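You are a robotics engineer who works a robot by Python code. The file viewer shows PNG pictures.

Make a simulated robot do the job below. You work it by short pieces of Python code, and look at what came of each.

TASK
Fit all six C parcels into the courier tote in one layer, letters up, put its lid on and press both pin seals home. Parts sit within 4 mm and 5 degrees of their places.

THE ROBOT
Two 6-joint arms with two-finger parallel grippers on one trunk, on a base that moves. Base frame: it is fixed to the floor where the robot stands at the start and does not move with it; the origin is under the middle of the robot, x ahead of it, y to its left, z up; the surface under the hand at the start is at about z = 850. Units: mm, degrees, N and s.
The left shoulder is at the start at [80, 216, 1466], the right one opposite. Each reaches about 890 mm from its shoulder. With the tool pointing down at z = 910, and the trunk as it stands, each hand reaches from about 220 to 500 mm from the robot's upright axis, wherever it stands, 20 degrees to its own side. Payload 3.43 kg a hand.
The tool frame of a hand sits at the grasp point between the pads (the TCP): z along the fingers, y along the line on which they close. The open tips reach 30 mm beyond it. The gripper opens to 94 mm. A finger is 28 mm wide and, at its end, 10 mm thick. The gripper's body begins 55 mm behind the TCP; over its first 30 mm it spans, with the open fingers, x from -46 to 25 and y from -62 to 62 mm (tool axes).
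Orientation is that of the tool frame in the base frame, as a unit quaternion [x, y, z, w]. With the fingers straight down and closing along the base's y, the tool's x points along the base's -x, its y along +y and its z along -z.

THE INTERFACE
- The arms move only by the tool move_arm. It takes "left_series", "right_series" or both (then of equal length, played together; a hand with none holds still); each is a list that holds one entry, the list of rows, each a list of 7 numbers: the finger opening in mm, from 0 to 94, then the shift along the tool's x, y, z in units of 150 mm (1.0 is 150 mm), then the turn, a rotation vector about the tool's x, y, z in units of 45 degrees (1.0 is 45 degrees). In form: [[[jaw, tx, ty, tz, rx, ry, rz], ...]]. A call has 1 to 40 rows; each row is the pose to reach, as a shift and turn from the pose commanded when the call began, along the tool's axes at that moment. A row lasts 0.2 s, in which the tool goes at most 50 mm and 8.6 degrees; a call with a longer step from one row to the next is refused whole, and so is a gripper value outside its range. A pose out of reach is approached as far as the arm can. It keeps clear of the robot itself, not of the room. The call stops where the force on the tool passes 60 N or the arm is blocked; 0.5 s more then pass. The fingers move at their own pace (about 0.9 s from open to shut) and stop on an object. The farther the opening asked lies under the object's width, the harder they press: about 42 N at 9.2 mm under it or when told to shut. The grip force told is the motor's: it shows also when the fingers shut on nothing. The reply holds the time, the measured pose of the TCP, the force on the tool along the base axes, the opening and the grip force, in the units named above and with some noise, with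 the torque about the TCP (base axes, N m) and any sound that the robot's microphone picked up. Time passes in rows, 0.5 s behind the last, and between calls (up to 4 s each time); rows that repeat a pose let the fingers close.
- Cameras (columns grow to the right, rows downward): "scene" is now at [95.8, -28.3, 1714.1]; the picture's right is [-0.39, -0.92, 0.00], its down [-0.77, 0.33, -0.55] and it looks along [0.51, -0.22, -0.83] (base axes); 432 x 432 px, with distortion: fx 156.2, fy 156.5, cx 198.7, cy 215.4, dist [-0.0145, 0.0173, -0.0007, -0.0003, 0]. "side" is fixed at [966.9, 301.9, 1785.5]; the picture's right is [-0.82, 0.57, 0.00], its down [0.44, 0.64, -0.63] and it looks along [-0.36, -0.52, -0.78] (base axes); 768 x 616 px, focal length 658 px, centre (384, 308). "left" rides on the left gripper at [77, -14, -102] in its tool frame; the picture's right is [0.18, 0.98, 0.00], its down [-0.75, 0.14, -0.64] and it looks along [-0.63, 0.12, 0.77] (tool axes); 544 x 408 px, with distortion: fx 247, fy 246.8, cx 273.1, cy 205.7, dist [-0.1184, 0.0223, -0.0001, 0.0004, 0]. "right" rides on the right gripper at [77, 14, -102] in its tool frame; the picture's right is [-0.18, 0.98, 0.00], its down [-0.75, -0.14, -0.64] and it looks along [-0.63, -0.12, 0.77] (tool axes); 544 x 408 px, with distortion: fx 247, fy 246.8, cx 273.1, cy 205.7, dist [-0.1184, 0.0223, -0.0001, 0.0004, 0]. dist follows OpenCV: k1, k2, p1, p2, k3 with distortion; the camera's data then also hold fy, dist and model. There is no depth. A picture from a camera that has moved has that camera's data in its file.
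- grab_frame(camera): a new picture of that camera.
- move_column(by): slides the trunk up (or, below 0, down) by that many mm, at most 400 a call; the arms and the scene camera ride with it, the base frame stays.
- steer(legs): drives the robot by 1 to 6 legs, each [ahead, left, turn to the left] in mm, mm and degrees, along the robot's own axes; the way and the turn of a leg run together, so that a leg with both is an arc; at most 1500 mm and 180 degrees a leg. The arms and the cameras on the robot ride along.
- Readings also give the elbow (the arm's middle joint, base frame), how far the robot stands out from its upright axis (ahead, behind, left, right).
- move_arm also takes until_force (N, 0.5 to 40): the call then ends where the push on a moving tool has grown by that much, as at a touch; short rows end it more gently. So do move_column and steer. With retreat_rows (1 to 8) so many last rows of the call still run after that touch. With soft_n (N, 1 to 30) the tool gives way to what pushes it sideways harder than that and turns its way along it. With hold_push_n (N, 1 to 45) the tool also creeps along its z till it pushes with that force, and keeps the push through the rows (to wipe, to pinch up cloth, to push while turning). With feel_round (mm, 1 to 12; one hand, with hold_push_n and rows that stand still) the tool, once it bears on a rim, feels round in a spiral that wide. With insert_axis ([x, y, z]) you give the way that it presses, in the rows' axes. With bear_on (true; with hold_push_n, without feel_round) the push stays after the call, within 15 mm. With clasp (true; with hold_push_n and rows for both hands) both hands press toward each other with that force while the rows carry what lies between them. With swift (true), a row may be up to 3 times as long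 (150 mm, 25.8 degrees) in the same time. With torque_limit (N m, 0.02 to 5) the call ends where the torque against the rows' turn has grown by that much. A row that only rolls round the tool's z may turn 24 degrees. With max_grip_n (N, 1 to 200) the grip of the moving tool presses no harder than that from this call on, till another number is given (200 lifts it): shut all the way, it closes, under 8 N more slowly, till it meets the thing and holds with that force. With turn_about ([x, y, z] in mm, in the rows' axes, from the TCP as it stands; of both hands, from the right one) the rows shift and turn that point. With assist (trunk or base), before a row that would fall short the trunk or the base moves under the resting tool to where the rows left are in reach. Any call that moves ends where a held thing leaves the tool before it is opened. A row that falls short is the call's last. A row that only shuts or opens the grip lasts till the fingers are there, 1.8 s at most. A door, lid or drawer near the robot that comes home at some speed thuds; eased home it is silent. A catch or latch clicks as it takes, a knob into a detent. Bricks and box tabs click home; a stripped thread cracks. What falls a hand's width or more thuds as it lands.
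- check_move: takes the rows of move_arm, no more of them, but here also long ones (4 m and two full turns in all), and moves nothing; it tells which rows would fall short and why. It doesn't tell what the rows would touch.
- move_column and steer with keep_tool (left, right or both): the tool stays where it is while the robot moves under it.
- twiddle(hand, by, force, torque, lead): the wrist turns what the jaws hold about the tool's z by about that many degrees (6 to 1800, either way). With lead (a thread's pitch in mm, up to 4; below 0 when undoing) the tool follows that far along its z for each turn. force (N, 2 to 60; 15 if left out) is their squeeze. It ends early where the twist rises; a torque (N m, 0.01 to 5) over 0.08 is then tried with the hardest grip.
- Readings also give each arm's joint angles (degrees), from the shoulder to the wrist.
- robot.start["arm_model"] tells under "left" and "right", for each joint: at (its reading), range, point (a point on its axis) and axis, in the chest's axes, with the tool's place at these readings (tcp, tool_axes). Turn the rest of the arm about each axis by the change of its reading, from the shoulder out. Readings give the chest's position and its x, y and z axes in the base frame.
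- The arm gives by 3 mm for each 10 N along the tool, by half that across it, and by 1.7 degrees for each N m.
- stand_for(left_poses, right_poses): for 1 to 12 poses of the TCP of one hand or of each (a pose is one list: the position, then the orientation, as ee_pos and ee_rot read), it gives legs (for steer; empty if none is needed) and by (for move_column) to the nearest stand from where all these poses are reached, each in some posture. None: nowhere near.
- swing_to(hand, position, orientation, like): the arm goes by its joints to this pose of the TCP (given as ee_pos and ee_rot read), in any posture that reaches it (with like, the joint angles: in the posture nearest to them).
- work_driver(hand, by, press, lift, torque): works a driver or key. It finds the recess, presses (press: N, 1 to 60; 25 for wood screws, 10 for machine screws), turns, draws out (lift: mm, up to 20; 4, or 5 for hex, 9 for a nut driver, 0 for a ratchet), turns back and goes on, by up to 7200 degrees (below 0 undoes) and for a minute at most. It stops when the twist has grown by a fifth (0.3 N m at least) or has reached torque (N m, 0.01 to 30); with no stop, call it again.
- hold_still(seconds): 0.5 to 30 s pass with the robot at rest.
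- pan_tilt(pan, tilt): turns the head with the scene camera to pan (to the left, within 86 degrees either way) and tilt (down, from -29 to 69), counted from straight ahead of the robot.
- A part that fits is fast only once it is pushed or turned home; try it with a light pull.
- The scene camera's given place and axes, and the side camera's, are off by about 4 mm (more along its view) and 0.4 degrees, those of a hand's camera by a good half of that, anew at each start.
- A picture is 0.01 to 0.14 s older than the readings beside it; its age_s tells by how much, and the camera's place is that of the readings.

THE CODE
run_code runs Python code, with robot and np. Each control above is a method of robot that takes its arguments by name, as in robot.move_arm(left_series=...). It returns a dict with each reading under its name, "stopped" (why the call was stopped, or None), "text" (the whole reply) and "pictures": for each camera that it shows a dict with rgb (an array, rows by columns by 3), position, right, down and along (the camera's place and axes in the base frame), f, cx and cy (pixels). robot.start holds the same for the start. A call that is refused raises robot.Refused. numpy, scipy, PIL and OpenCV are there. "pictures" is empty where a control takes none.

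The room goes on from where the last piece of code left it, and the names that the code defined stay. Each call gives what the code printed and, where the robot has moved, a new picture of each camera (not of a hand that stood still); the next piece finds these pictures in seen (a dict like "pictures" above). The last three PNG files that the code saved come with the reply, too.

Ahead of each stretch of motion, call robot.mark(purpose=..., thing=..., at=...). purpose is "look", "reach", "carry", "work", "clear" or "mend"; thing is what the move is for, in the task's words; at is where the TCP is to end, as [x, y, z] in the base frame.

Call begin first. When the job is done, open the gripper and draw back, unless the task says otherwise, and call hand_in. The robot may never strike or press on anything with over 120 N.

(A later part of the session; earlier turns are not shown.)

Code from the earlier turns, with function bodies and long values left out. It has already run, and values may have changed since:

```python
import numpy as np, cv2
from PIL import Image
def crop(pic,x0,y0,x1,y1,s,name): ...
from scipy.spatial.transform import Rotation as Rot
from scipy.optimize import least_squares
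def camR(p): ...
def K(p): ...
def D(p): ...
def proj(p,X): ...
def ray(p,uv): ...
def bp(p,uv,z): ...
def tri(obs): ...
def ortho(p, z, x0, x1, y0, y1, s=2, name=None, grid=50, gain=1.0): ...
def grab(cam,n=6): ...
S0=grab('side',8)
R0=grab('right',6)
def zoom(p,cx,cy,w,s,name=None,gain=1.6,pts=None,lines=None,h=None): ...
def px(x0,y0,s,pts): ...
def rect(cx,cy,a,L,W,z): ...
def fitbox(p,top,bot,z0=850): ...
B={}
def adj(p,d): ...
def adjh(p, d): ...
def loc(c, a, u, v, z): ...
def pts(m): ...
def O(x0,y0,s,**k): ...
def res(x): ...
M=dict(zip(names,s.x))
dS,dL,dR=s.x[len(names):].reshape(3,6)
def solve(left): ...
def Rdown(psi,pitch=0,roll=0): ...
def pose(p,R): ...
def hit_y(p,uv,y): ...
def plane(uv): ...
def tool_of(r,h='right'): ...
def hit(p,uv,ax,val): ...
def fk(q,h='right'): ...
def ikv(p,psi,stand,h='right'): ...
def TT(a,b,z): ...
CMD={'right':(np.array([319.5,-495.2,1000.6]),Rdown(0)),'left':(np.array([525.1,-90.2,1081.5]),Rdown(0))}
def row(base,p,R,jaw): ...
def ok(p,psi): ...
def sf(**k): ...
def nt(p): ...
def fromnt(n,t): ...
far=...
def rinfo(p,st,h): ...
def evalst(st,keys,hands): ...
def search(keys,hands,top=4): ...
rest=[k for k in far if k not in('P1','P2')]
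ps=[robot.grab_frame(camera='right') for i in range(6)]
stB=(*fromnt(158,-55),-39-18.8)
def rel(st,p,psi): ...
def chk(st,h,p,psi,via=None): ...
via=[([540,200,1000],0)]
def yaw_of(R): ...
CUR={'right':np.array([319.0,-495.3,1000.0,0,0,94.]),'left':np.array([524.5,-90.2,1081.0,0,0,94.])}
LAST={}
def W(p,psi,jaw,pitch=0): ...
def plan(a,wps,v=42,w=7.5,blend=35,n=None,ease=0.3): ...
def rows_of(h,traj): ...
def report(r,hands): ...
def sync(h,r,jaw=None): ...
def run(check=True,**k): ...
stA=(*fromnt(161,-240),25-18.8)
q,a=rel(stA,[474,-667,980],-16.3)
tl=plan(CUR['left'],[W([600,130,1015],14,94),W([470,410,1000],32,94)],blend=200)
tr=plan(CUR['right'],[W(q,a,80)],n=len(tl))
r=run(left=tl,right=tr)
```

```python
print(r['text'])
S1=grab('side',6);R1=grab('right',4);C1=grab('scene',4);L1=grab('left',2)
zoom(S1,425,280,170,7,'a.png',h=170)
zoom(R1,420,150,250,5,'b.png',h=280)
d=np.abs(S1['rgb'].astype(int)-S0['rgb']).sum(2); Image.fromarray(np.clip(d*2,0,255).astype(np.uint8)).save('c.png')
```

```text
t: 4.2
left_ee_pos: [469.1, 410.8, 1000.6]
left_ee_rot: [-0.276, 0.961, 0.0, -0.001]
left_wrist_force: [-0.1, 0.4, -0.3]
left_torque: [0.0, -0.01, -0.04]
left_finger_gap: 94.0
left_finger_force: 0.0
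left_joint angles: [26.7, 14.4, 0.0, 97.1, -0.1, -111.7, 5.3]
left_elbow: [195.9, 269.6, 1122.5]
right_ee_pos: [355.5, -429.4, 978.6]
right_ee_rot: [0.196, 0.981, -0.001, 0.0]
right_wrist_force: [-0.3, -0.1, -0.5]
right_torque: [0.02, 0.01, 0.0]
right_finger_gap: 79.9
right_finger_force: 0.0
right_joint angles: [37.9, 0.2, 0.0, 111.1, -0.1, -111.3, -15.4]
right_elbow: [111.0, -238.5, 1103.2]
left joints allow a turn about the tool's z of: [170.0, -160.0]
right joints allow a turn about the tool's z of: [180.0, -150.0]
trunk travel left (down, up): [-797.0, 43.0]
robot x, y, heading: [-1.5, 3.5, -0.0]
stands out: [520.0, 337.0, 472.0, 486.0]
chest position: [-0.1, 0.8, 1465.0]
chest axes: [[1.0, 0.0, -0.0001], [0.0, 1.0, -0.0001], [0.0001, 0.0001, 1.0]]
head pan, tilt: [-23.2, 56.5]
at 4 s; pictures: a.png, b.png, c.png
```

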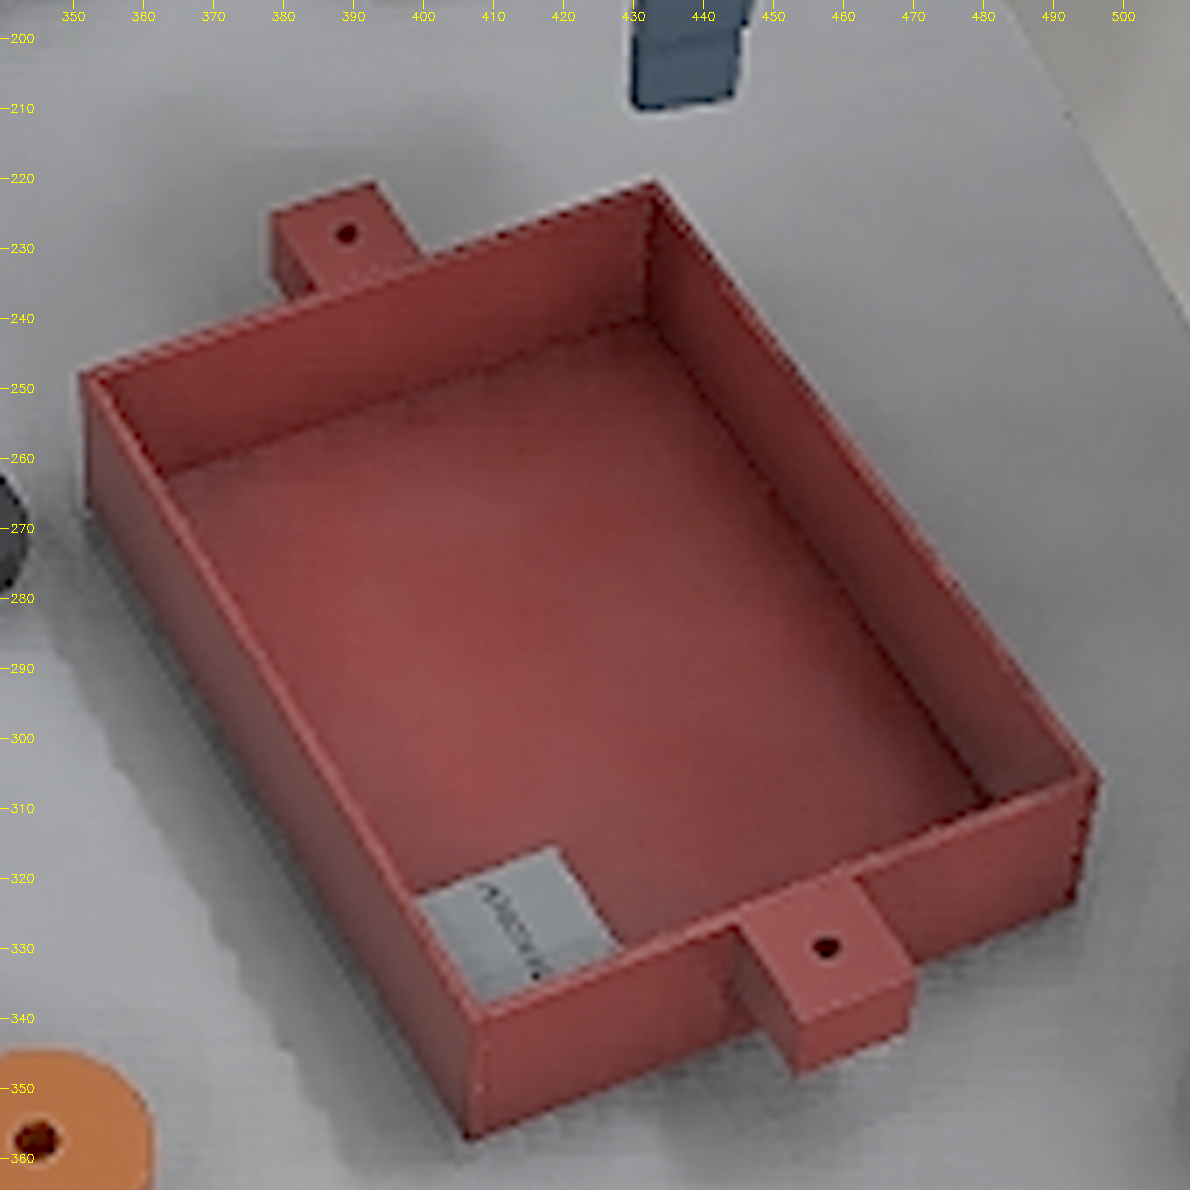

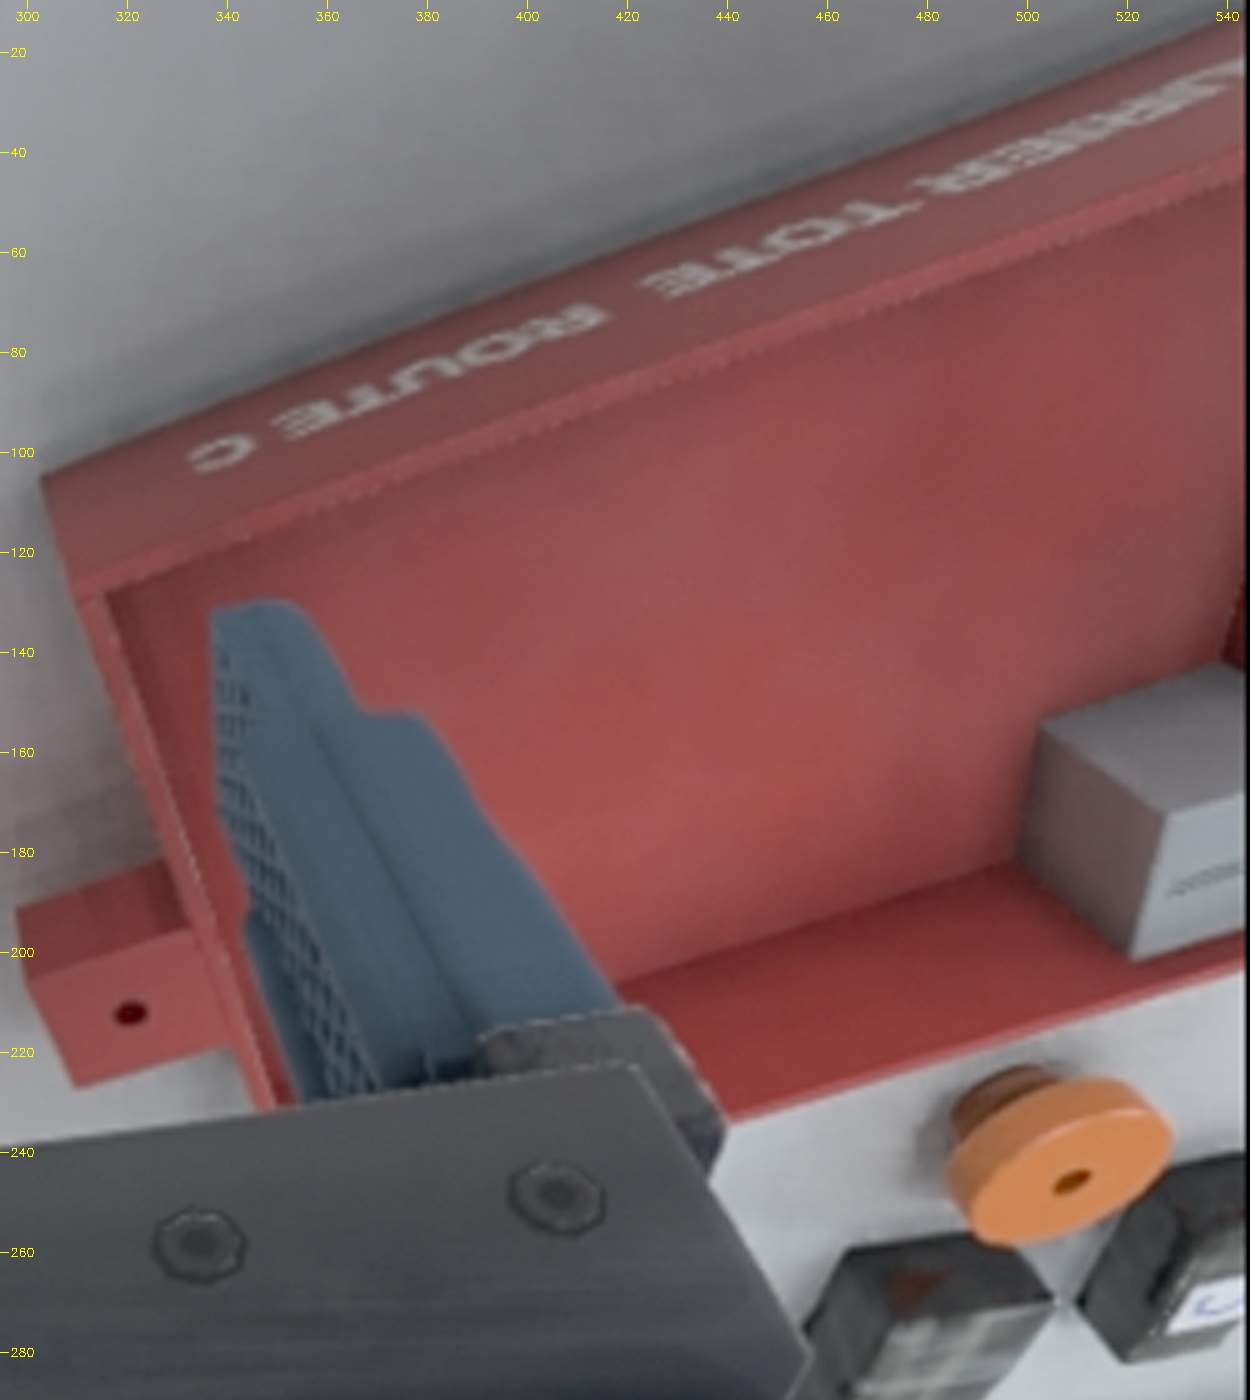

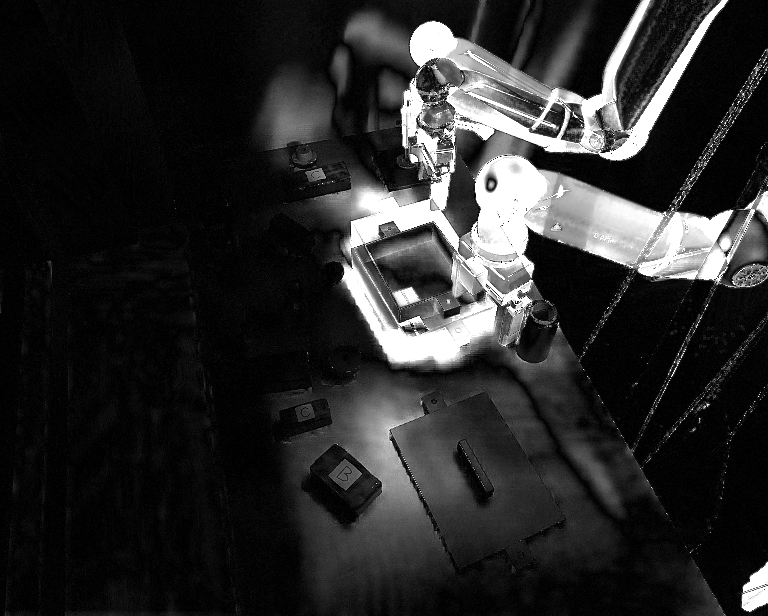

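```python
oS1=O(340,195,7,tFR=(78,372),tNR=(657,178),tFL=(477,1022),tNL=(1101,776),bFL=(469,1142),bNL=(1075,901),bFR=(86,508),hR=(346,233),hL=(826,947),trk=(556,847))
oR1=O(295,10,5,bNR=(38,480),tNR=(68,583),hR=(130,1013),trk=(1166,813))
def fit_tote(views,M0):
    def f(x):
        m=dict(M0); m['tx'],m['ty'],m['ta']=x[:3]; Q=pts(m)
        return np.concatenate([proj(p,Q[k])[0]-uv for p,o in views for k,uv in o.items()])
    s=least_squares(f,[M0['tx'],M0['ty'],M0['ta']]); return s.x,np.sqrt(np.mean(s.fun**2))
print(M['tx'],M['ty'],M['ta'])
print(fit_tote([(adj(S1,dS),oS1)],M)); print(fit_tote([(adjh(R1,dR),oR1)],M))
print(S1['position'],S0['position'])
zoom(C1,130,270,260,5,'a.png',h=160,gain=1.2)
zoom(L1,272,204,544,2.2,'b.png',h=408,gain=1.2)
```

```text
438.7875431679521 -360.49792591362365 -12.283138640344125
(array([ 470.79896422, -303.09018331,   -9.30991165]), np.float64(0.38175970558051897))
(array([ 469.60301553, -302.31282028,   -9.18636618]), np.float64(0.29296755958807547))
[ 966.9  301.9 1785.5] [ 966.9  301.9 1785.5]
at 4 s; pictures: a.png, b.png
```

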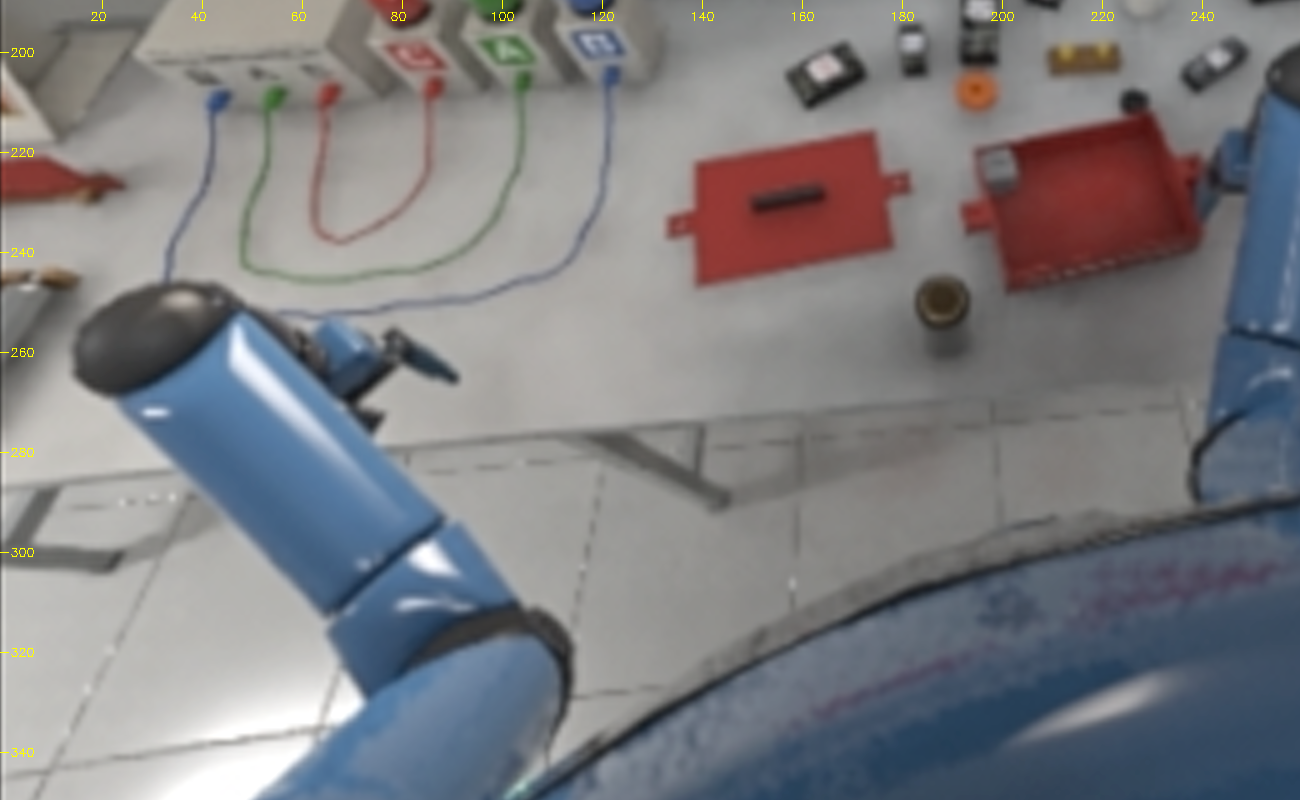

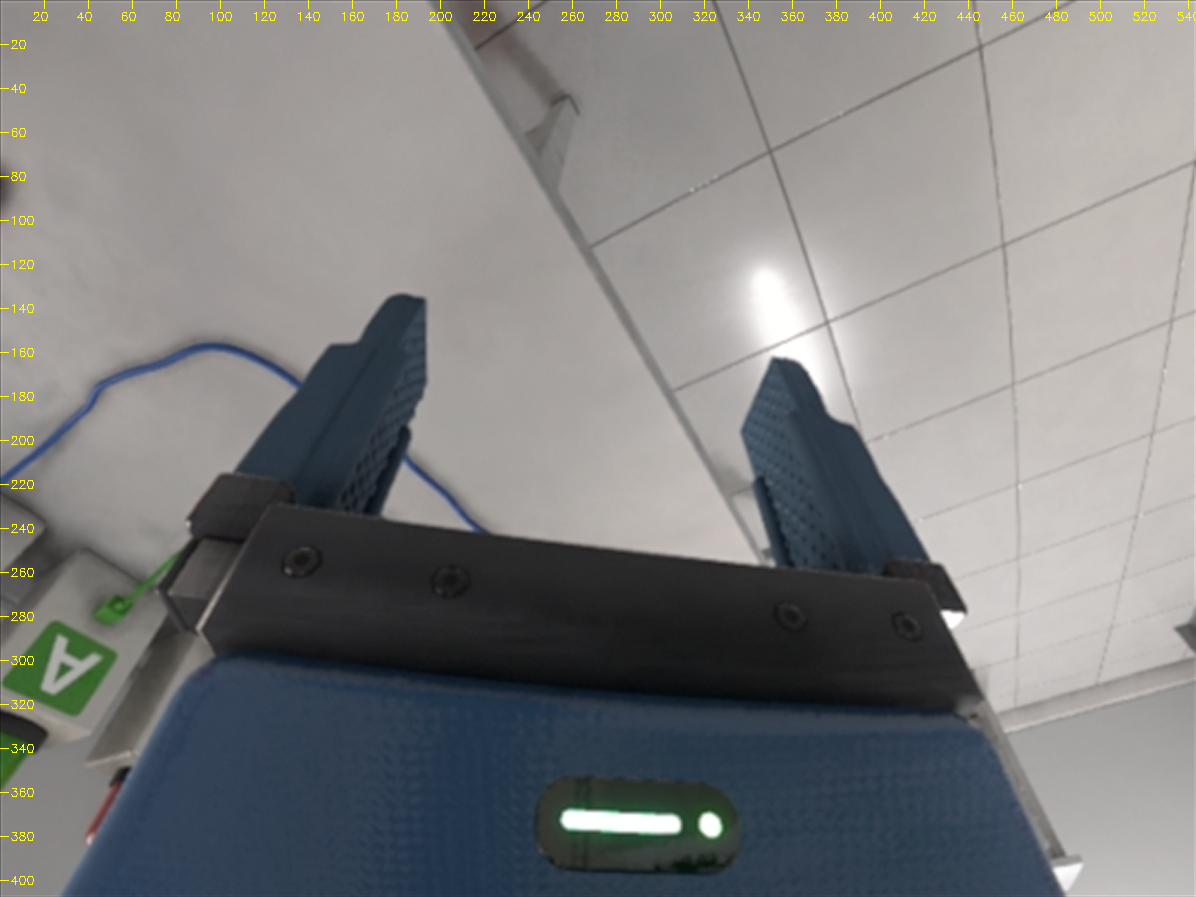

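```python
tc=(470.2,-302.7); ta=-9.25
near={'P2':[TT(157,48,0),TT(157,20,0)],'P1':[TT(183,113,0),TT(220,113,0)],'P5':[TT(84,120,0),TT(84,155,0)],'P4':[TT(38,72,0),TT(0,72,0)],'P6':[TT(120,83,0)],'P3':[TT(63,80,0)],'lid':[TT(114,83,0),(616,27,0)],'pinR':[TT(248,83,0)],'pinL':[TT(-20,83,0)]}
search(list(far),['right'],2); search(list(far),['left','right'],2)
search(['P1','P2'],['right'],2); search(['P1','P2','P3','P4'],['right'],3)
search(rest,['right'],3);search(rest,['left'],6)
print('foot',[nt(x) for x in bp(C1,[(145,289),(118,276),(139,287),(23,302)],25)])
print([ (z,nt(bp(C1,[(139,275)],z)[0])) for z in (25,100,200,400)])
print(nt(bp(L1,[(258,45)],25)[0]))
```

```text
(599, np.int64(170), -110, 20, {'P1': ('r', 599), 'P2': ('r', 396), 'P3': ('r', 428), 'P4': ('r', 595), 'P5': ('r', 587), 'P6': ('r', 596), 'lid': ('r', 570), 'pinR': ('r', 453), 'pinL': ('r', 465)})
(602, np.int64(170), -120, 20, {'P1': ('r', 596), 'P2': ('r', 391), 'P3': ('r', 427), 'P4': ('r', 598), 'P5': ('r', 591), 'P6': ('r', 602), 'lid': ('r', 579), 'pinR': ('r', 456), 'pinL': ('r', 469)})

(599, np.int64(170), -110, 20, {'P1': ('r', 599), 'P2': ('r', 396), 'P3': ('r', 428), 'P4': ('r', 595), 'P5': ('r', 587), 'P6': ('r', 596), 'lid': ('l', 417), 'pinR': ('r', 453), 'pinL': ('r', 465)})
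(602, np.int64(170), -120, 20, {'P1': ('r', 596), 'P2': ('r', 391), 'P3': ('r', 427), 'P4': ('r', 598), 'P5': ('r', 591), 'P6': ('r', 602), 'lid': ('l', 419), 'pinR': ('r', 456), 'pinL': ('r', 469)})

(538, np.int64(160), -260, 40, {'P1': ('r', 538), 'P2': ('r', 322)})
(539, np.int64(160), -250, 40, {'P1': ('r', 539), 'P2': ('r', 326)})

(583, np.int64(160), -250, 40, {'P1': ('r', 539), 'P2': ('r', 326), 'P3': ('r', 383), 'P4': ('r', 583)})
(587, np.int64(160), -260, 40, {'P1': ('r', 538), 'P2': ('r', 322), 'P3': ('r', 384), 'P4': ('r', 587)})
(588, np.int64(160), -220, 35, {'P1': ('r', 553), 'P2': ('r', 341), 'P3': ('r', 393), 'P4': ('r', 588)})

(586, np.int64(170), -70, 20, {'P3': ('r', 435), 'P4': ('r', 586), 'P5': ('r', 571), 'P6': ('r', 573), 'lid': ('r', 535), 'pinR': ('r', 447), 'pinL': ('r', 454)})
(588, np.int64(170), -80, 20, {'P3': ('r', 433), 'P4': ('r', 588), 'P5': ('r', 574), 'P6': ('r', 579), 'lid': ('r', 543), 'pinR': ('r', 448), 'pinL': ('r', 457)})
(590, np.int64(170), -90, 20, {'P3': ('r', 431), 'P4': ('r', 590), 'P5': ('r', 578), 'P6': ('r', 585), 'lid': ('r', 552), 'pinR': ('r', 450), 'pinL': ('r', 459)})

(601, np.int64(165), -80, -25, {'P3': ('l', 595), 'P4': ('l', 601), 'P5': ('l', 529), 'P6': ('l', 471), 'lid': ('l', 284), 'pinR': ('l', 511), 'pinL': ('l', 484)})
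(602, np.int64(170), -120, -20, {'P3': ('l', 584), 'P4': ('l', 602), 'P5': ('l', 534), 'P6': ('l', 481), 'lid': ('l', 307), 'pinR': ('l', 506), 'pinL': ('l', 481)})
(604, np.int64(155), -100, -25, {'P3': ('l', 588), 'P4': ('l', 604), 'P5': ('l', 536), 'P6': ('l', 481), 'lid': ('l', 303), 'pinR': ('l', 510), 'pinL': ('l', 484)})
(604, np.int64(175), -160, -15, {'P3': ('l', 573), 'P4': ('l', 604), 'P5': ('l', 541), 'P6': ('l', 493), 'lid': ('l', 331), 'pinR': ('l', 503), 'pinL': ('l', 481)})
(605, np.int64(170), -110, -20, {'P3': ('l', 591), 'P4': ('l', 605), 'P5': ('l', 536), 'P6': ('l', 481), 'lid': ('l', 301), 'pinR': ('l', 511), 'pinL': ('l', 486)})
(607, np.int64(155), -90, -25, {'P3': ('l', 595), 'P4': ('l', 607), 'P5': ('l', 537), 'P6': ('l', 481), 'lid': ('l', 298), 'pinR': ('l', 515), 'pinL': ('l', 489)})

foot [array([384.7, 515.9]), array([530.3, 808.2]), array([407.7, 577.6]), array([ 371.9, 1632.7])]
[(25, array([523.8, 592.8])), (100, array([505. , 566.7])), (200, array([479.9, 531.9])), (400, array([429.6, 462.2]))]
[368.6 533.3]
at 4 s; pictures: none, as the robot has not moved
```

```python
near={'P2':[TT(157,48,0)],'P1':[TT(183,113,0)],'P5':[TT(84,120,0)],'P4':[TT(38,72,0)],'P6':[TT(120,83,0)],'P3':[TT(63,80,0)],'lid':[TT(114,83,0),(616,27,0)],'pinR':[TT(248,83,0)],'pinL':[TT(-20,83,0)]}
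def search2(keys,top=4):
    L=[]
    for rl in range(10,56,2):
        for n in (162,156,150):
            for t in range(-260,60,5):
                st=(*fromnt(n,t),rl-18.8); o=evalst(st,keys,['right'])
                if o: L.append((max(v[1] for v in o.values()),n,t,rl,{k:v[1] for k,v in o.items()},{k:round(min(rinfo(p,st,'right')[2] for p in near[k])) for k in keys}))
    L.sort(key=lambda a:a[0])
    for l in L[:top]: print(l)
    print()
search2(list(far)); search2(rest)
```

```text
(594, 162, -135, 26, {'P1': 588, 'P2': 384, 'P3': 417, 'P4': 589, 'P5': 582, 'P6': 594, 'lid': 573, 'pinR': 446, 'pinL': 459}, {'P1': 22, 'P2': 94, 'P3': 119, 'P4': 142, 'P5': 75, 'P6': 84, 'lid': 87, 'pinR': 14, 'pinL': 176})
(596, 162, -125, 24, {'P1': 594, 'P2': 391, 'P3': 424, 'P4': 593, 'P5': 585, 'P6': 596, 'lid': 572, 'pinR': 450, 'pinL': 463}, {'P1': 26, 'P2': 98, 'P3': 121, 'P4': 143, 'P5': 76, 'P6': 87, 'lid': 90, 'pinR': 21, 'pinL': 176})
(596, 162, -120, 24, {'P1': 596, 'P2': 393, 'P3': 424, 'P4': 591, 'P5': 583, 'P6': 593, 'lid': 568, 'pinR': 449, 'pinL': 461}, {'P1': 23, 'P2': 95, 'P3': 117, 'P4': 139, 'P5': 72, 'P6': 83, 'lid': 86, 'pinR': 18, 'pinL': 172})
(596, 156, -130, 26, {'P1': 595, 'P2': 391, 'P3': 424, 'P4': 593, 'P5': 585, 'P6': 596, 'lid': 572, 'pinR': 451, 'pinL': 463}, {'P1': 24, 'P2': 95, 'P3': 120, 'P4': 142, 'P5': 75, 'P6': 84, 'lid': 88, 'pinR': 17, 'pinL': 175})

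(589, 162, -45, 20, {'P3': 450, 'P4': 589, 'P5': 569, 'P6': 567, 'lid': 517, 'pinR': 452, 'pinL': 457}, {'P3': 85, 'P4': 104, 'P5': 39, 'P6': 55, 'lid': 58, 'pinR': 13, 'pinL': 128})
(589, 162, -80, 22, {'P3': 436, 'P4': 589, 'P5': 574, 'P6': 578, 'lid': 540, 'pinR': 449, 'pinL': 457}, {'P3': 98, 'P4': 118, 'P5': 53, 'P6': 66, 'lid': 69, 'pinR': 12, 'pinL': 147})
(589, 162, -110, 24, {'P3': 426, 'P4': 589, 'P5': 579, 'P6': 587, 'lid': 559, 'pinR': 447, 'pinL': 458}, {'P3': 110, 'P4': 131, 'P5': 65, 'P6': 76, 'lid': 79, 'pinR': 13, 'pinL': 163})
(590, 162, 0, 18, {'P3': 468, 'P4': 590, 'P5': 563, 'P6': 554, 'lid': 486, 'pinR': 457, 'pinL': 457}, {'P3': 66, 'P4': 86, 'P5': 20, 'P6': 40, 'lid': 43, 'pinR': 18, 'pinL': 104})
at 4 s; pictures: none, as the robot has not moved
```

```python
st=(*fromnt(158,-135),25-18.8); d=Rot.from_euler('z',-st[2]/2,degrees=True).apply([st[0],st[1]-0.6,0]); print(st,d)
robot.mark(purpose='reach',thing='long C parcel right of the tote',at=[505,-567,980])
r=robot.steer(legs=[[float(d[0]),float(d[1]),float(st[2])]])
print(r['text'])
for h in CUR: sync(h,r)
```

```text
(np.float64(106.06471424216103), np.float64(-178.71562996203977), 6.199999999999999) [  96.21233018 -184.78908593    0.        ]
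t: 6.0
left_ee_pos: [524.7, 286.0, 999.4]
left_ee_rot: [-0.33, 0.944, -0.002, 0.002]
left_wrist_force: [0.1, 0.2, 0.2]
left_torque: [-0.02, 0.0, -0.01]
left_finger_gap: 94.0
left_finger_force: 0.0
left_joint angles: [26.8, 14.3, 0.0, 97.3, 0.1, -111.5, 5.3]
left_elbow: [266.3, 115.7, 1123.2]
right_ee_pos: [505.1, -561.1, 980.8]
right_ee_rot: [0.14, 0.99, -0.003, 0.002]
right_wrist_force: [-0.1, 0.9, -0.2]
right_torque: [-0.01, -0.03, 0.0]
right_finger_gap: 80.0
right_finger_force: 0.0
right_joint angles: [37.8, 0.1, 0.0, 111.3, -0.1, -111.4, -15.3]
right_elbow: [244.4, -402.5, 1104.0]
trunk travel left (down, up): [-797.0, 43.0]
robot x, y, heading: [107.5, -172.5, 6.4]
stands out: [518.0, 404.0, 475.0, 483.0]
chest position: [104.6, -172.0, 1466.4]
chest axes: [[0.9938, 0.1116, 0.0014], [-0.1116, 0.9937, -0.0033], [-0.0018, 0.0032, 1.0]]
head pan, tilt: [-23.2, 56.4]
at 6 s; pictures: scene, right, left, side
```

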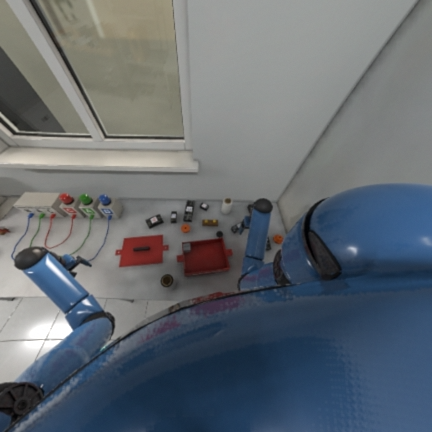

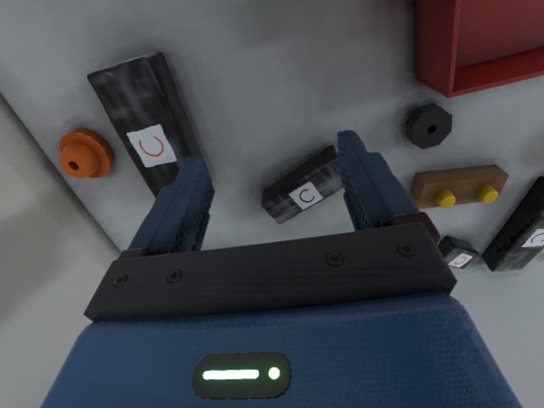

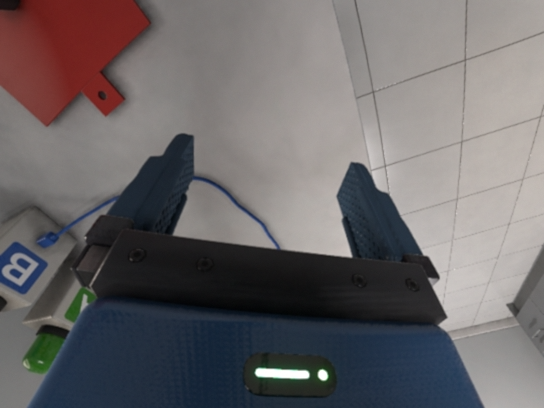

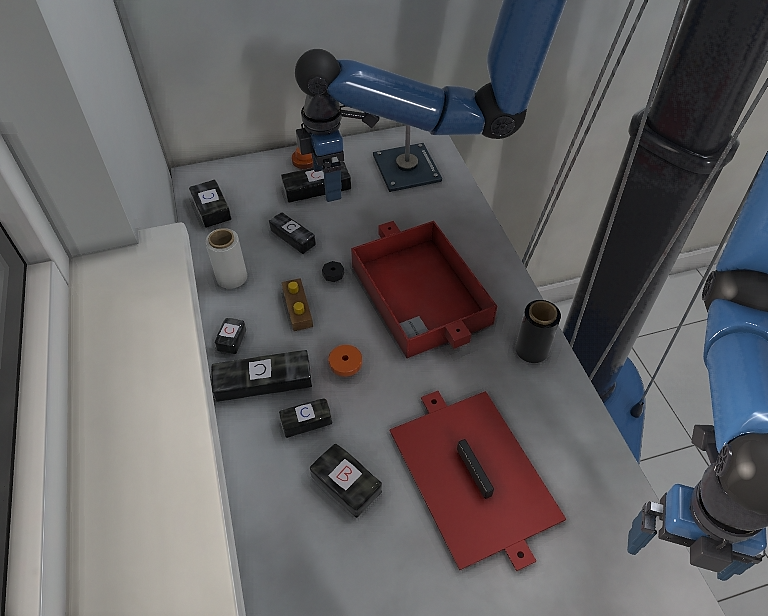

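```python
ST=(104.6,-172.0,6.4)
R2=grab('right',5);S2=grab('side',4);C2=grab('scene',5)
Z0=M['z0']
def boxlines(p,b,z0=None):
    z0=Z0 if z0 is None else z0
    t=rect(*b[:5],z0+b[5]);bt=rect(*b[:5],z0); L=[]
    def seg(a,c): return proj(p,np.linspace(a,c,8))
    for i in range(4):
        j=(i+1)%4; L.append(seg(t[i],t[j]))
        mid=(t[i]+t[j])/2; nrm=mid-t.mean(0)
        if nrm@(p['position']-mid)>0: L+= [seg(bt[i],bt[j]),seg(t[i],bt[i]),seg(t[j],bt[j])]
    return L
def totebox(): return [tc[0],tc[1],ta+90,M['L'],M['W'],M['H']-Z0]
q=adjh(R2,dR)
Ls=sum([boxlines(q,b) for b in B.values()],[])+boxlines(q,totebox())
zoom(q,130,125,180,6,'a.png',h=180,lines=Ls)
zoom(q,400,140,290,4.5,'b.png',h=280,lines=Ls)
zoom(C2,210,205,190,7,'c.png',h=150,gain=1.2)
```

```text
Traceback (most recent call last):
  File "code24", line 17, in <module>
    zoom(q,130,125,180,6,'a.png',h=180,lines=Ls)
    ~~~~^^^^^^^^^^^^^^^^^^^^^^^^^^^^^^^^^^^^^^^^
  File "code3", line 27, in zoom
    for a,b in zip(l[:-1],l[1:]): cv2.line(im,f(a),f(b),(0,255,0),1,cv2.LINE_AA,4)
                                  ~~~~~~~~^^^^^^^^^^^^^^^^^^^^^^^^^^^^^^^^^^^^^^^^
cv2.error: OpenCV(4.12.0) :-1: error: (-5:Bad argument) in function 'line'
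> Overload resolution failed:
>  - Can't parse 'pt1'. Sequence item with index 0 has a wrong type
>  - Can't parse 'pt1'. Sequence item with index 0 has a wrong type
at 6 s; pictures: none, as the robot has not moved
```

```python
def inview(p,X,lim=1.5):
    Xc=(np.atleast_2d(X)-p['position'])@camR(p).T
    return (Xc[:,2]>20)&(np.hypot(Xc[:,0],Xc[:,1])<lim*np.abs(Xc[:,2]))
def seg(p,a,c,n=12):
    X=np.linspace(a,c,n); X=X[inview(p,X,1.7)]
    return proj(p,X) if len(X) else np.zeros((0,2))
def boxlines(p,b,z0=None):
    z0=Z0 if z0 is None else z0
    t=rect(*b[:5],z0+b[5]);bt=rect(*b[:5],z0); L=[]
    for i in range(4):
        j=(i+1)%4; L.append(seg(p,t[i],t[j]))
        mid=(t[i]+t[j])/2; nrm=mid-t.mean(0)
        if nrm@(p['position']-mid)>0: L+= [seg(p,bt[i],bt[j]),seg(p,t[i],bt[i]),seg(p,t[j],bt[j])]
    return L
Ls=sum([boxlines(q,b) for b in B.values()],[])+boxlines(q,totebox())
zoom(q,130,125,180,6,'a.png',h=180,lines=Ls)
zoom(q,400,140,290,4.5,'b.png',h=280,lines=Ls)
zoom(C2,210,205,190,7,'c.png',h=150,gain=1.2)
```

```text
at 6 s; pictures: a.png, b.png, c.png
```

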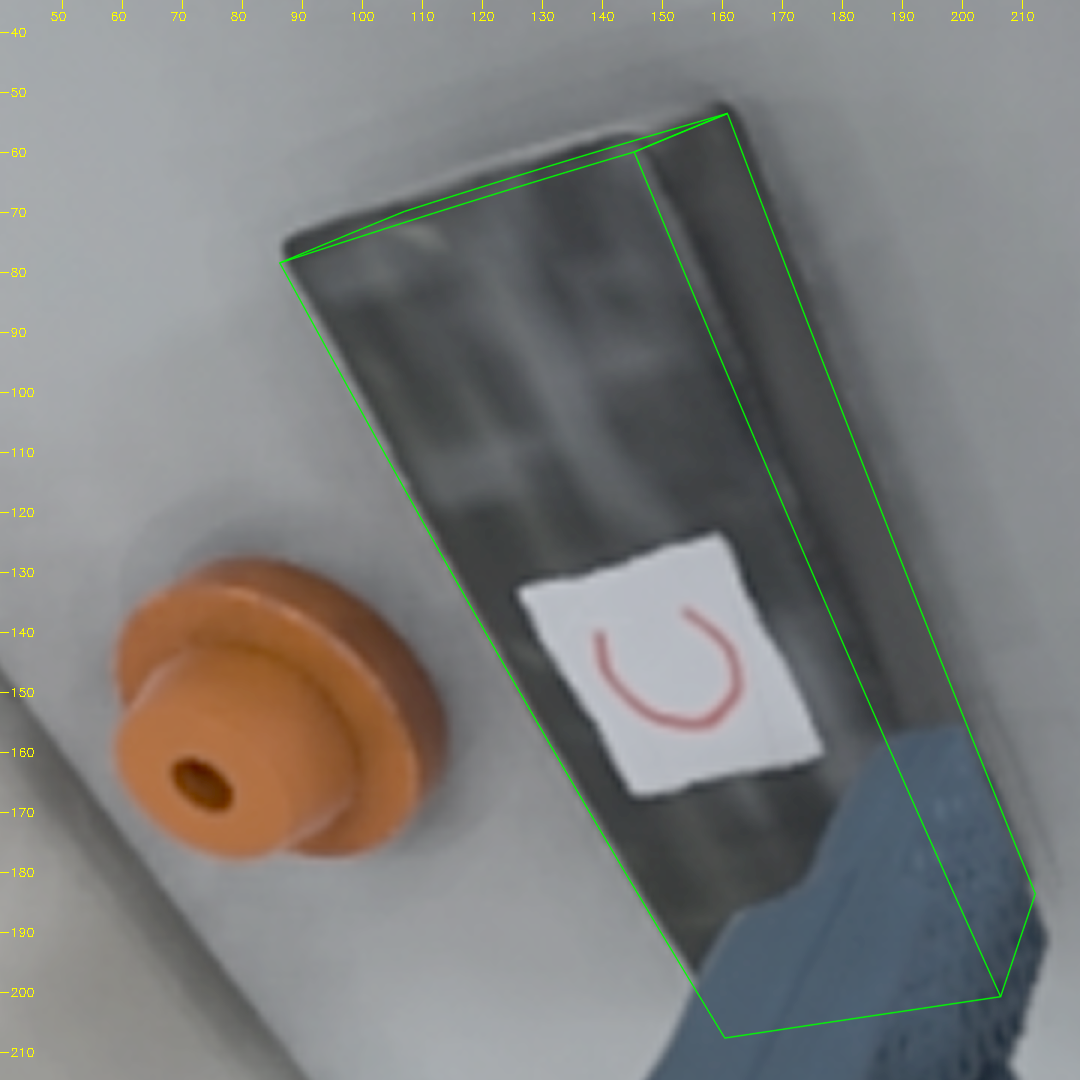

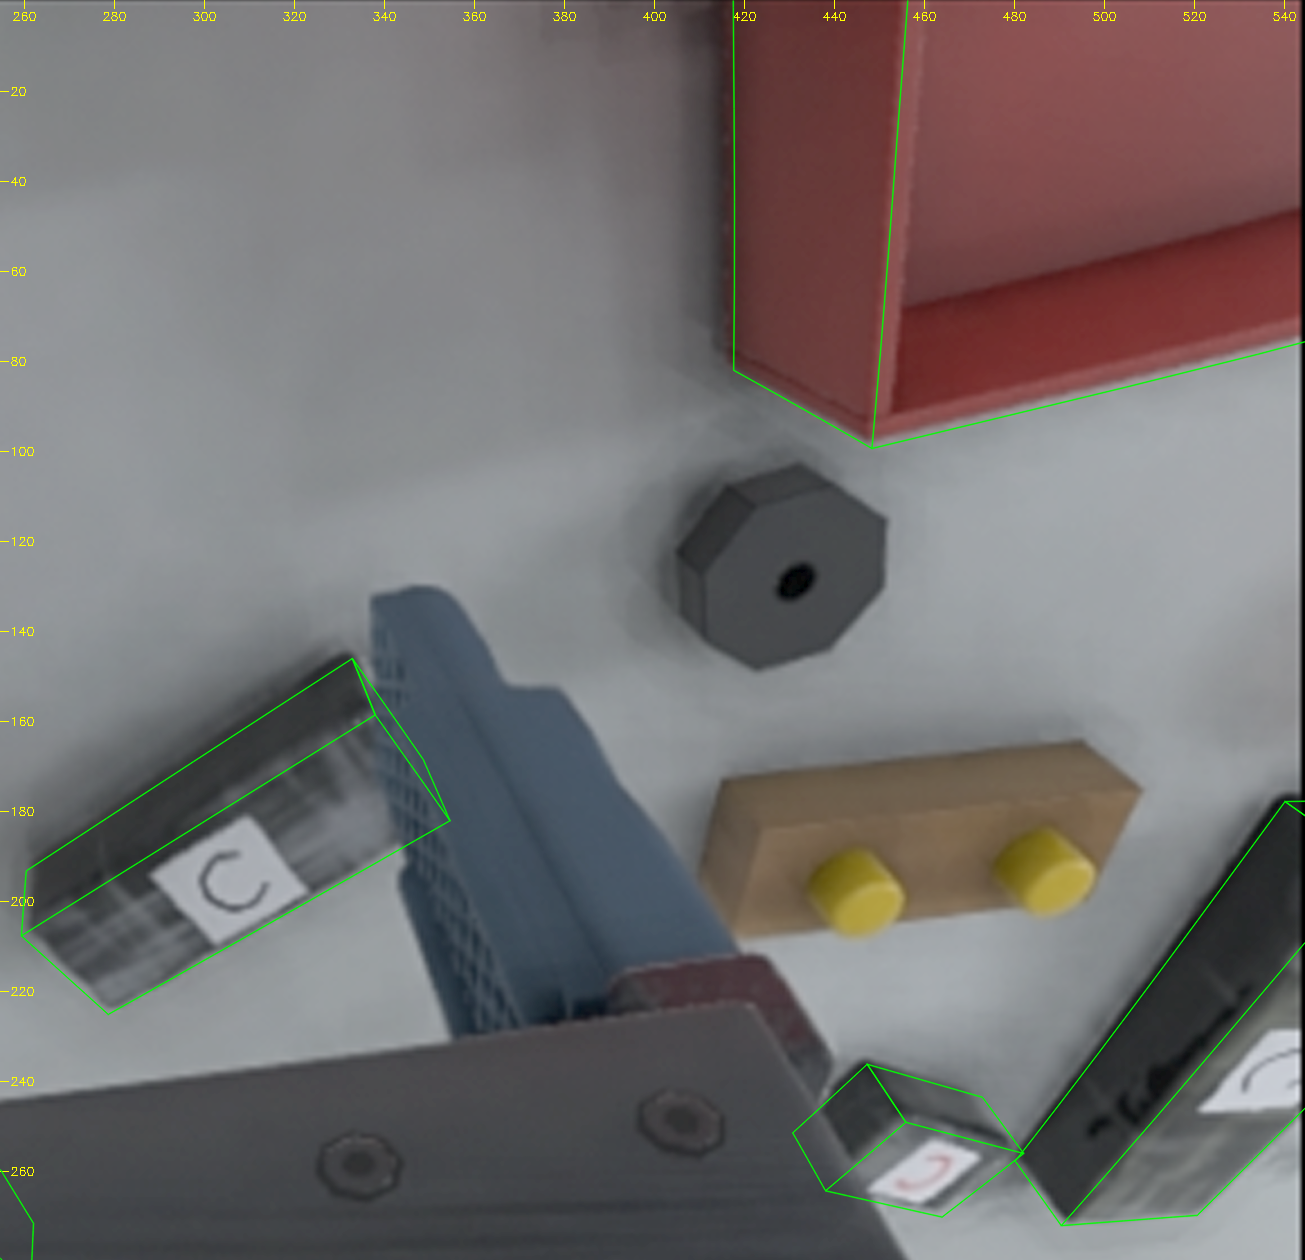

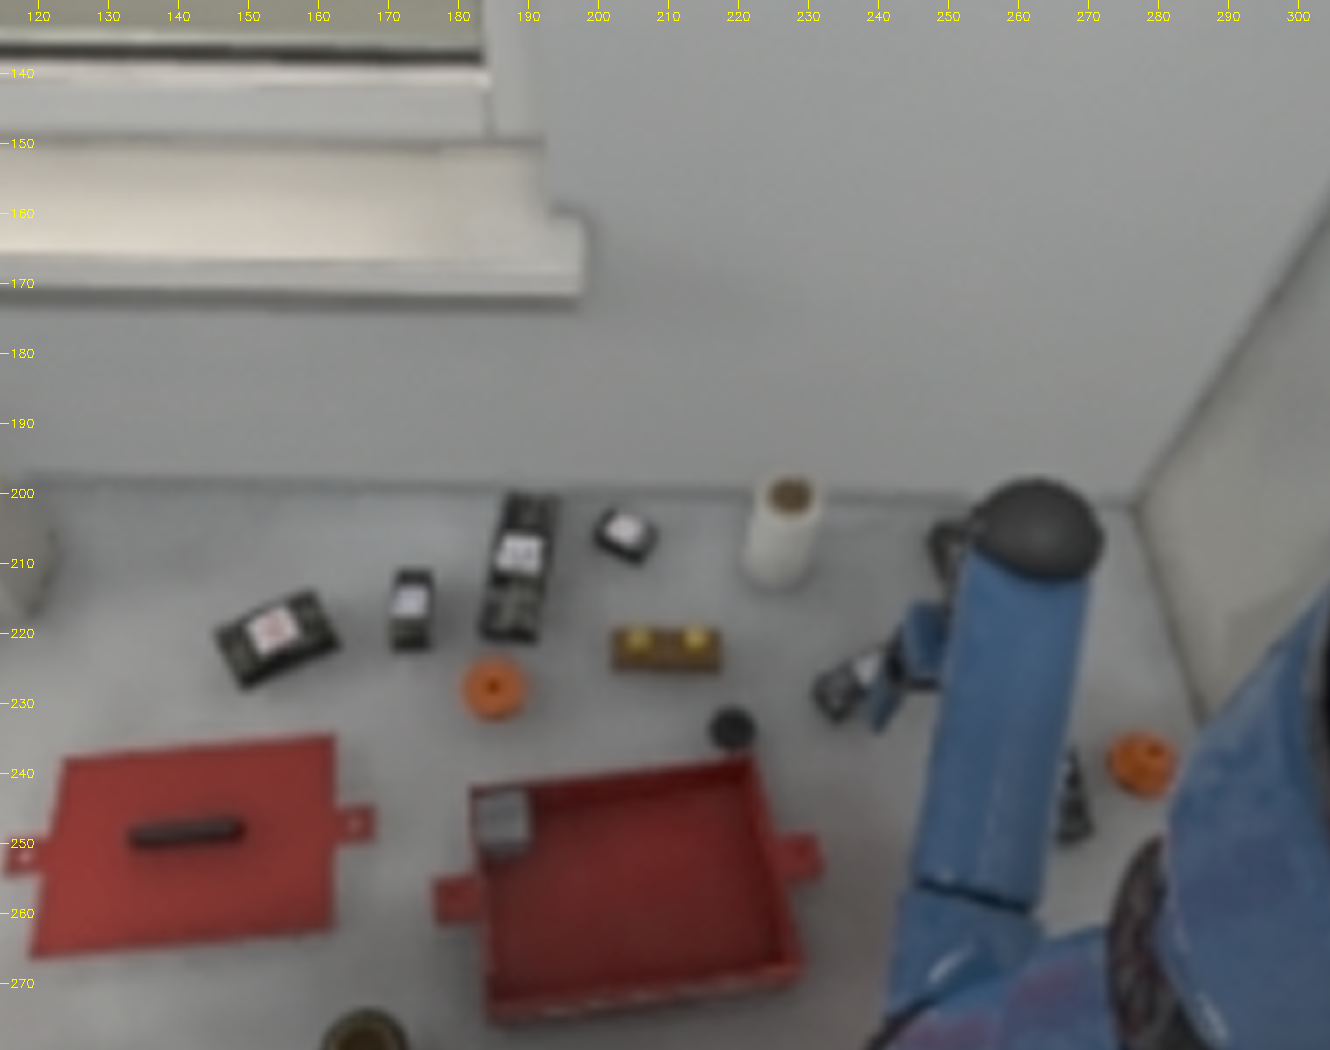

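```python
for rr,pp in ((robot.start,R0),(r,R2),(r,r['pictures']['right'])):
    p_,R_=tool_of(rr); print(np.round(R_.inv().apply(pp['position']-p_),2),np.round(R_.inv().apply(pp['along']),4),pp['position'])
zoom(S2,315,300,110,9,'a.png',h=100)
zoom(R2,272,190,330,4,'b.png',h=160)
```

```text
Traceback (most recent call last):
  File "code26", line 2, in <module>
    for rr,pp in ((robot.start,R0),(r,R2),(r,r['pictures']['right'])):
                                             ~~~~~~~~~~~~~^^^^^^^^^
KeyError: 'right'
at 6 s; pictures: none, as the robot has not moved
```

```python
for rr,pp in ((robot.start,R0),(LAST,R1),(r,R2),(r,seen.get('right',R2))):
    p_,R_=tool_of(rr); print(np.round(R_.inv().apply(pp['position']-p_),2),np.round(R_.inv().apply(pp['along']),4),pp['position'])
zoom(S2,315,300,110,9,'a.png',h=100)
zoom(R2,272,190,330,4,'b.png',h=160)
```

```text
[  76.9    14.6  -100.95] [-0.6316 -0.1189  0.7661] [ 242.8 -480.6 1101.7]
[  76.66   14.67 -102.06] [-0.6318 -0.1168  0.7664] [ 290.4 -386.2 1080.6]
[  77.31   14.78 -101.75] [-0.6291 -0.1169  0.7686] [ 434.6 -524.8 1082.1]
[  77.31   14.78 -101.75] [-0.6291 -0.1169  0.7686] [ 434.6 -524.8 1082.1]
at 6 s; pictures: a.png, b.png
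```

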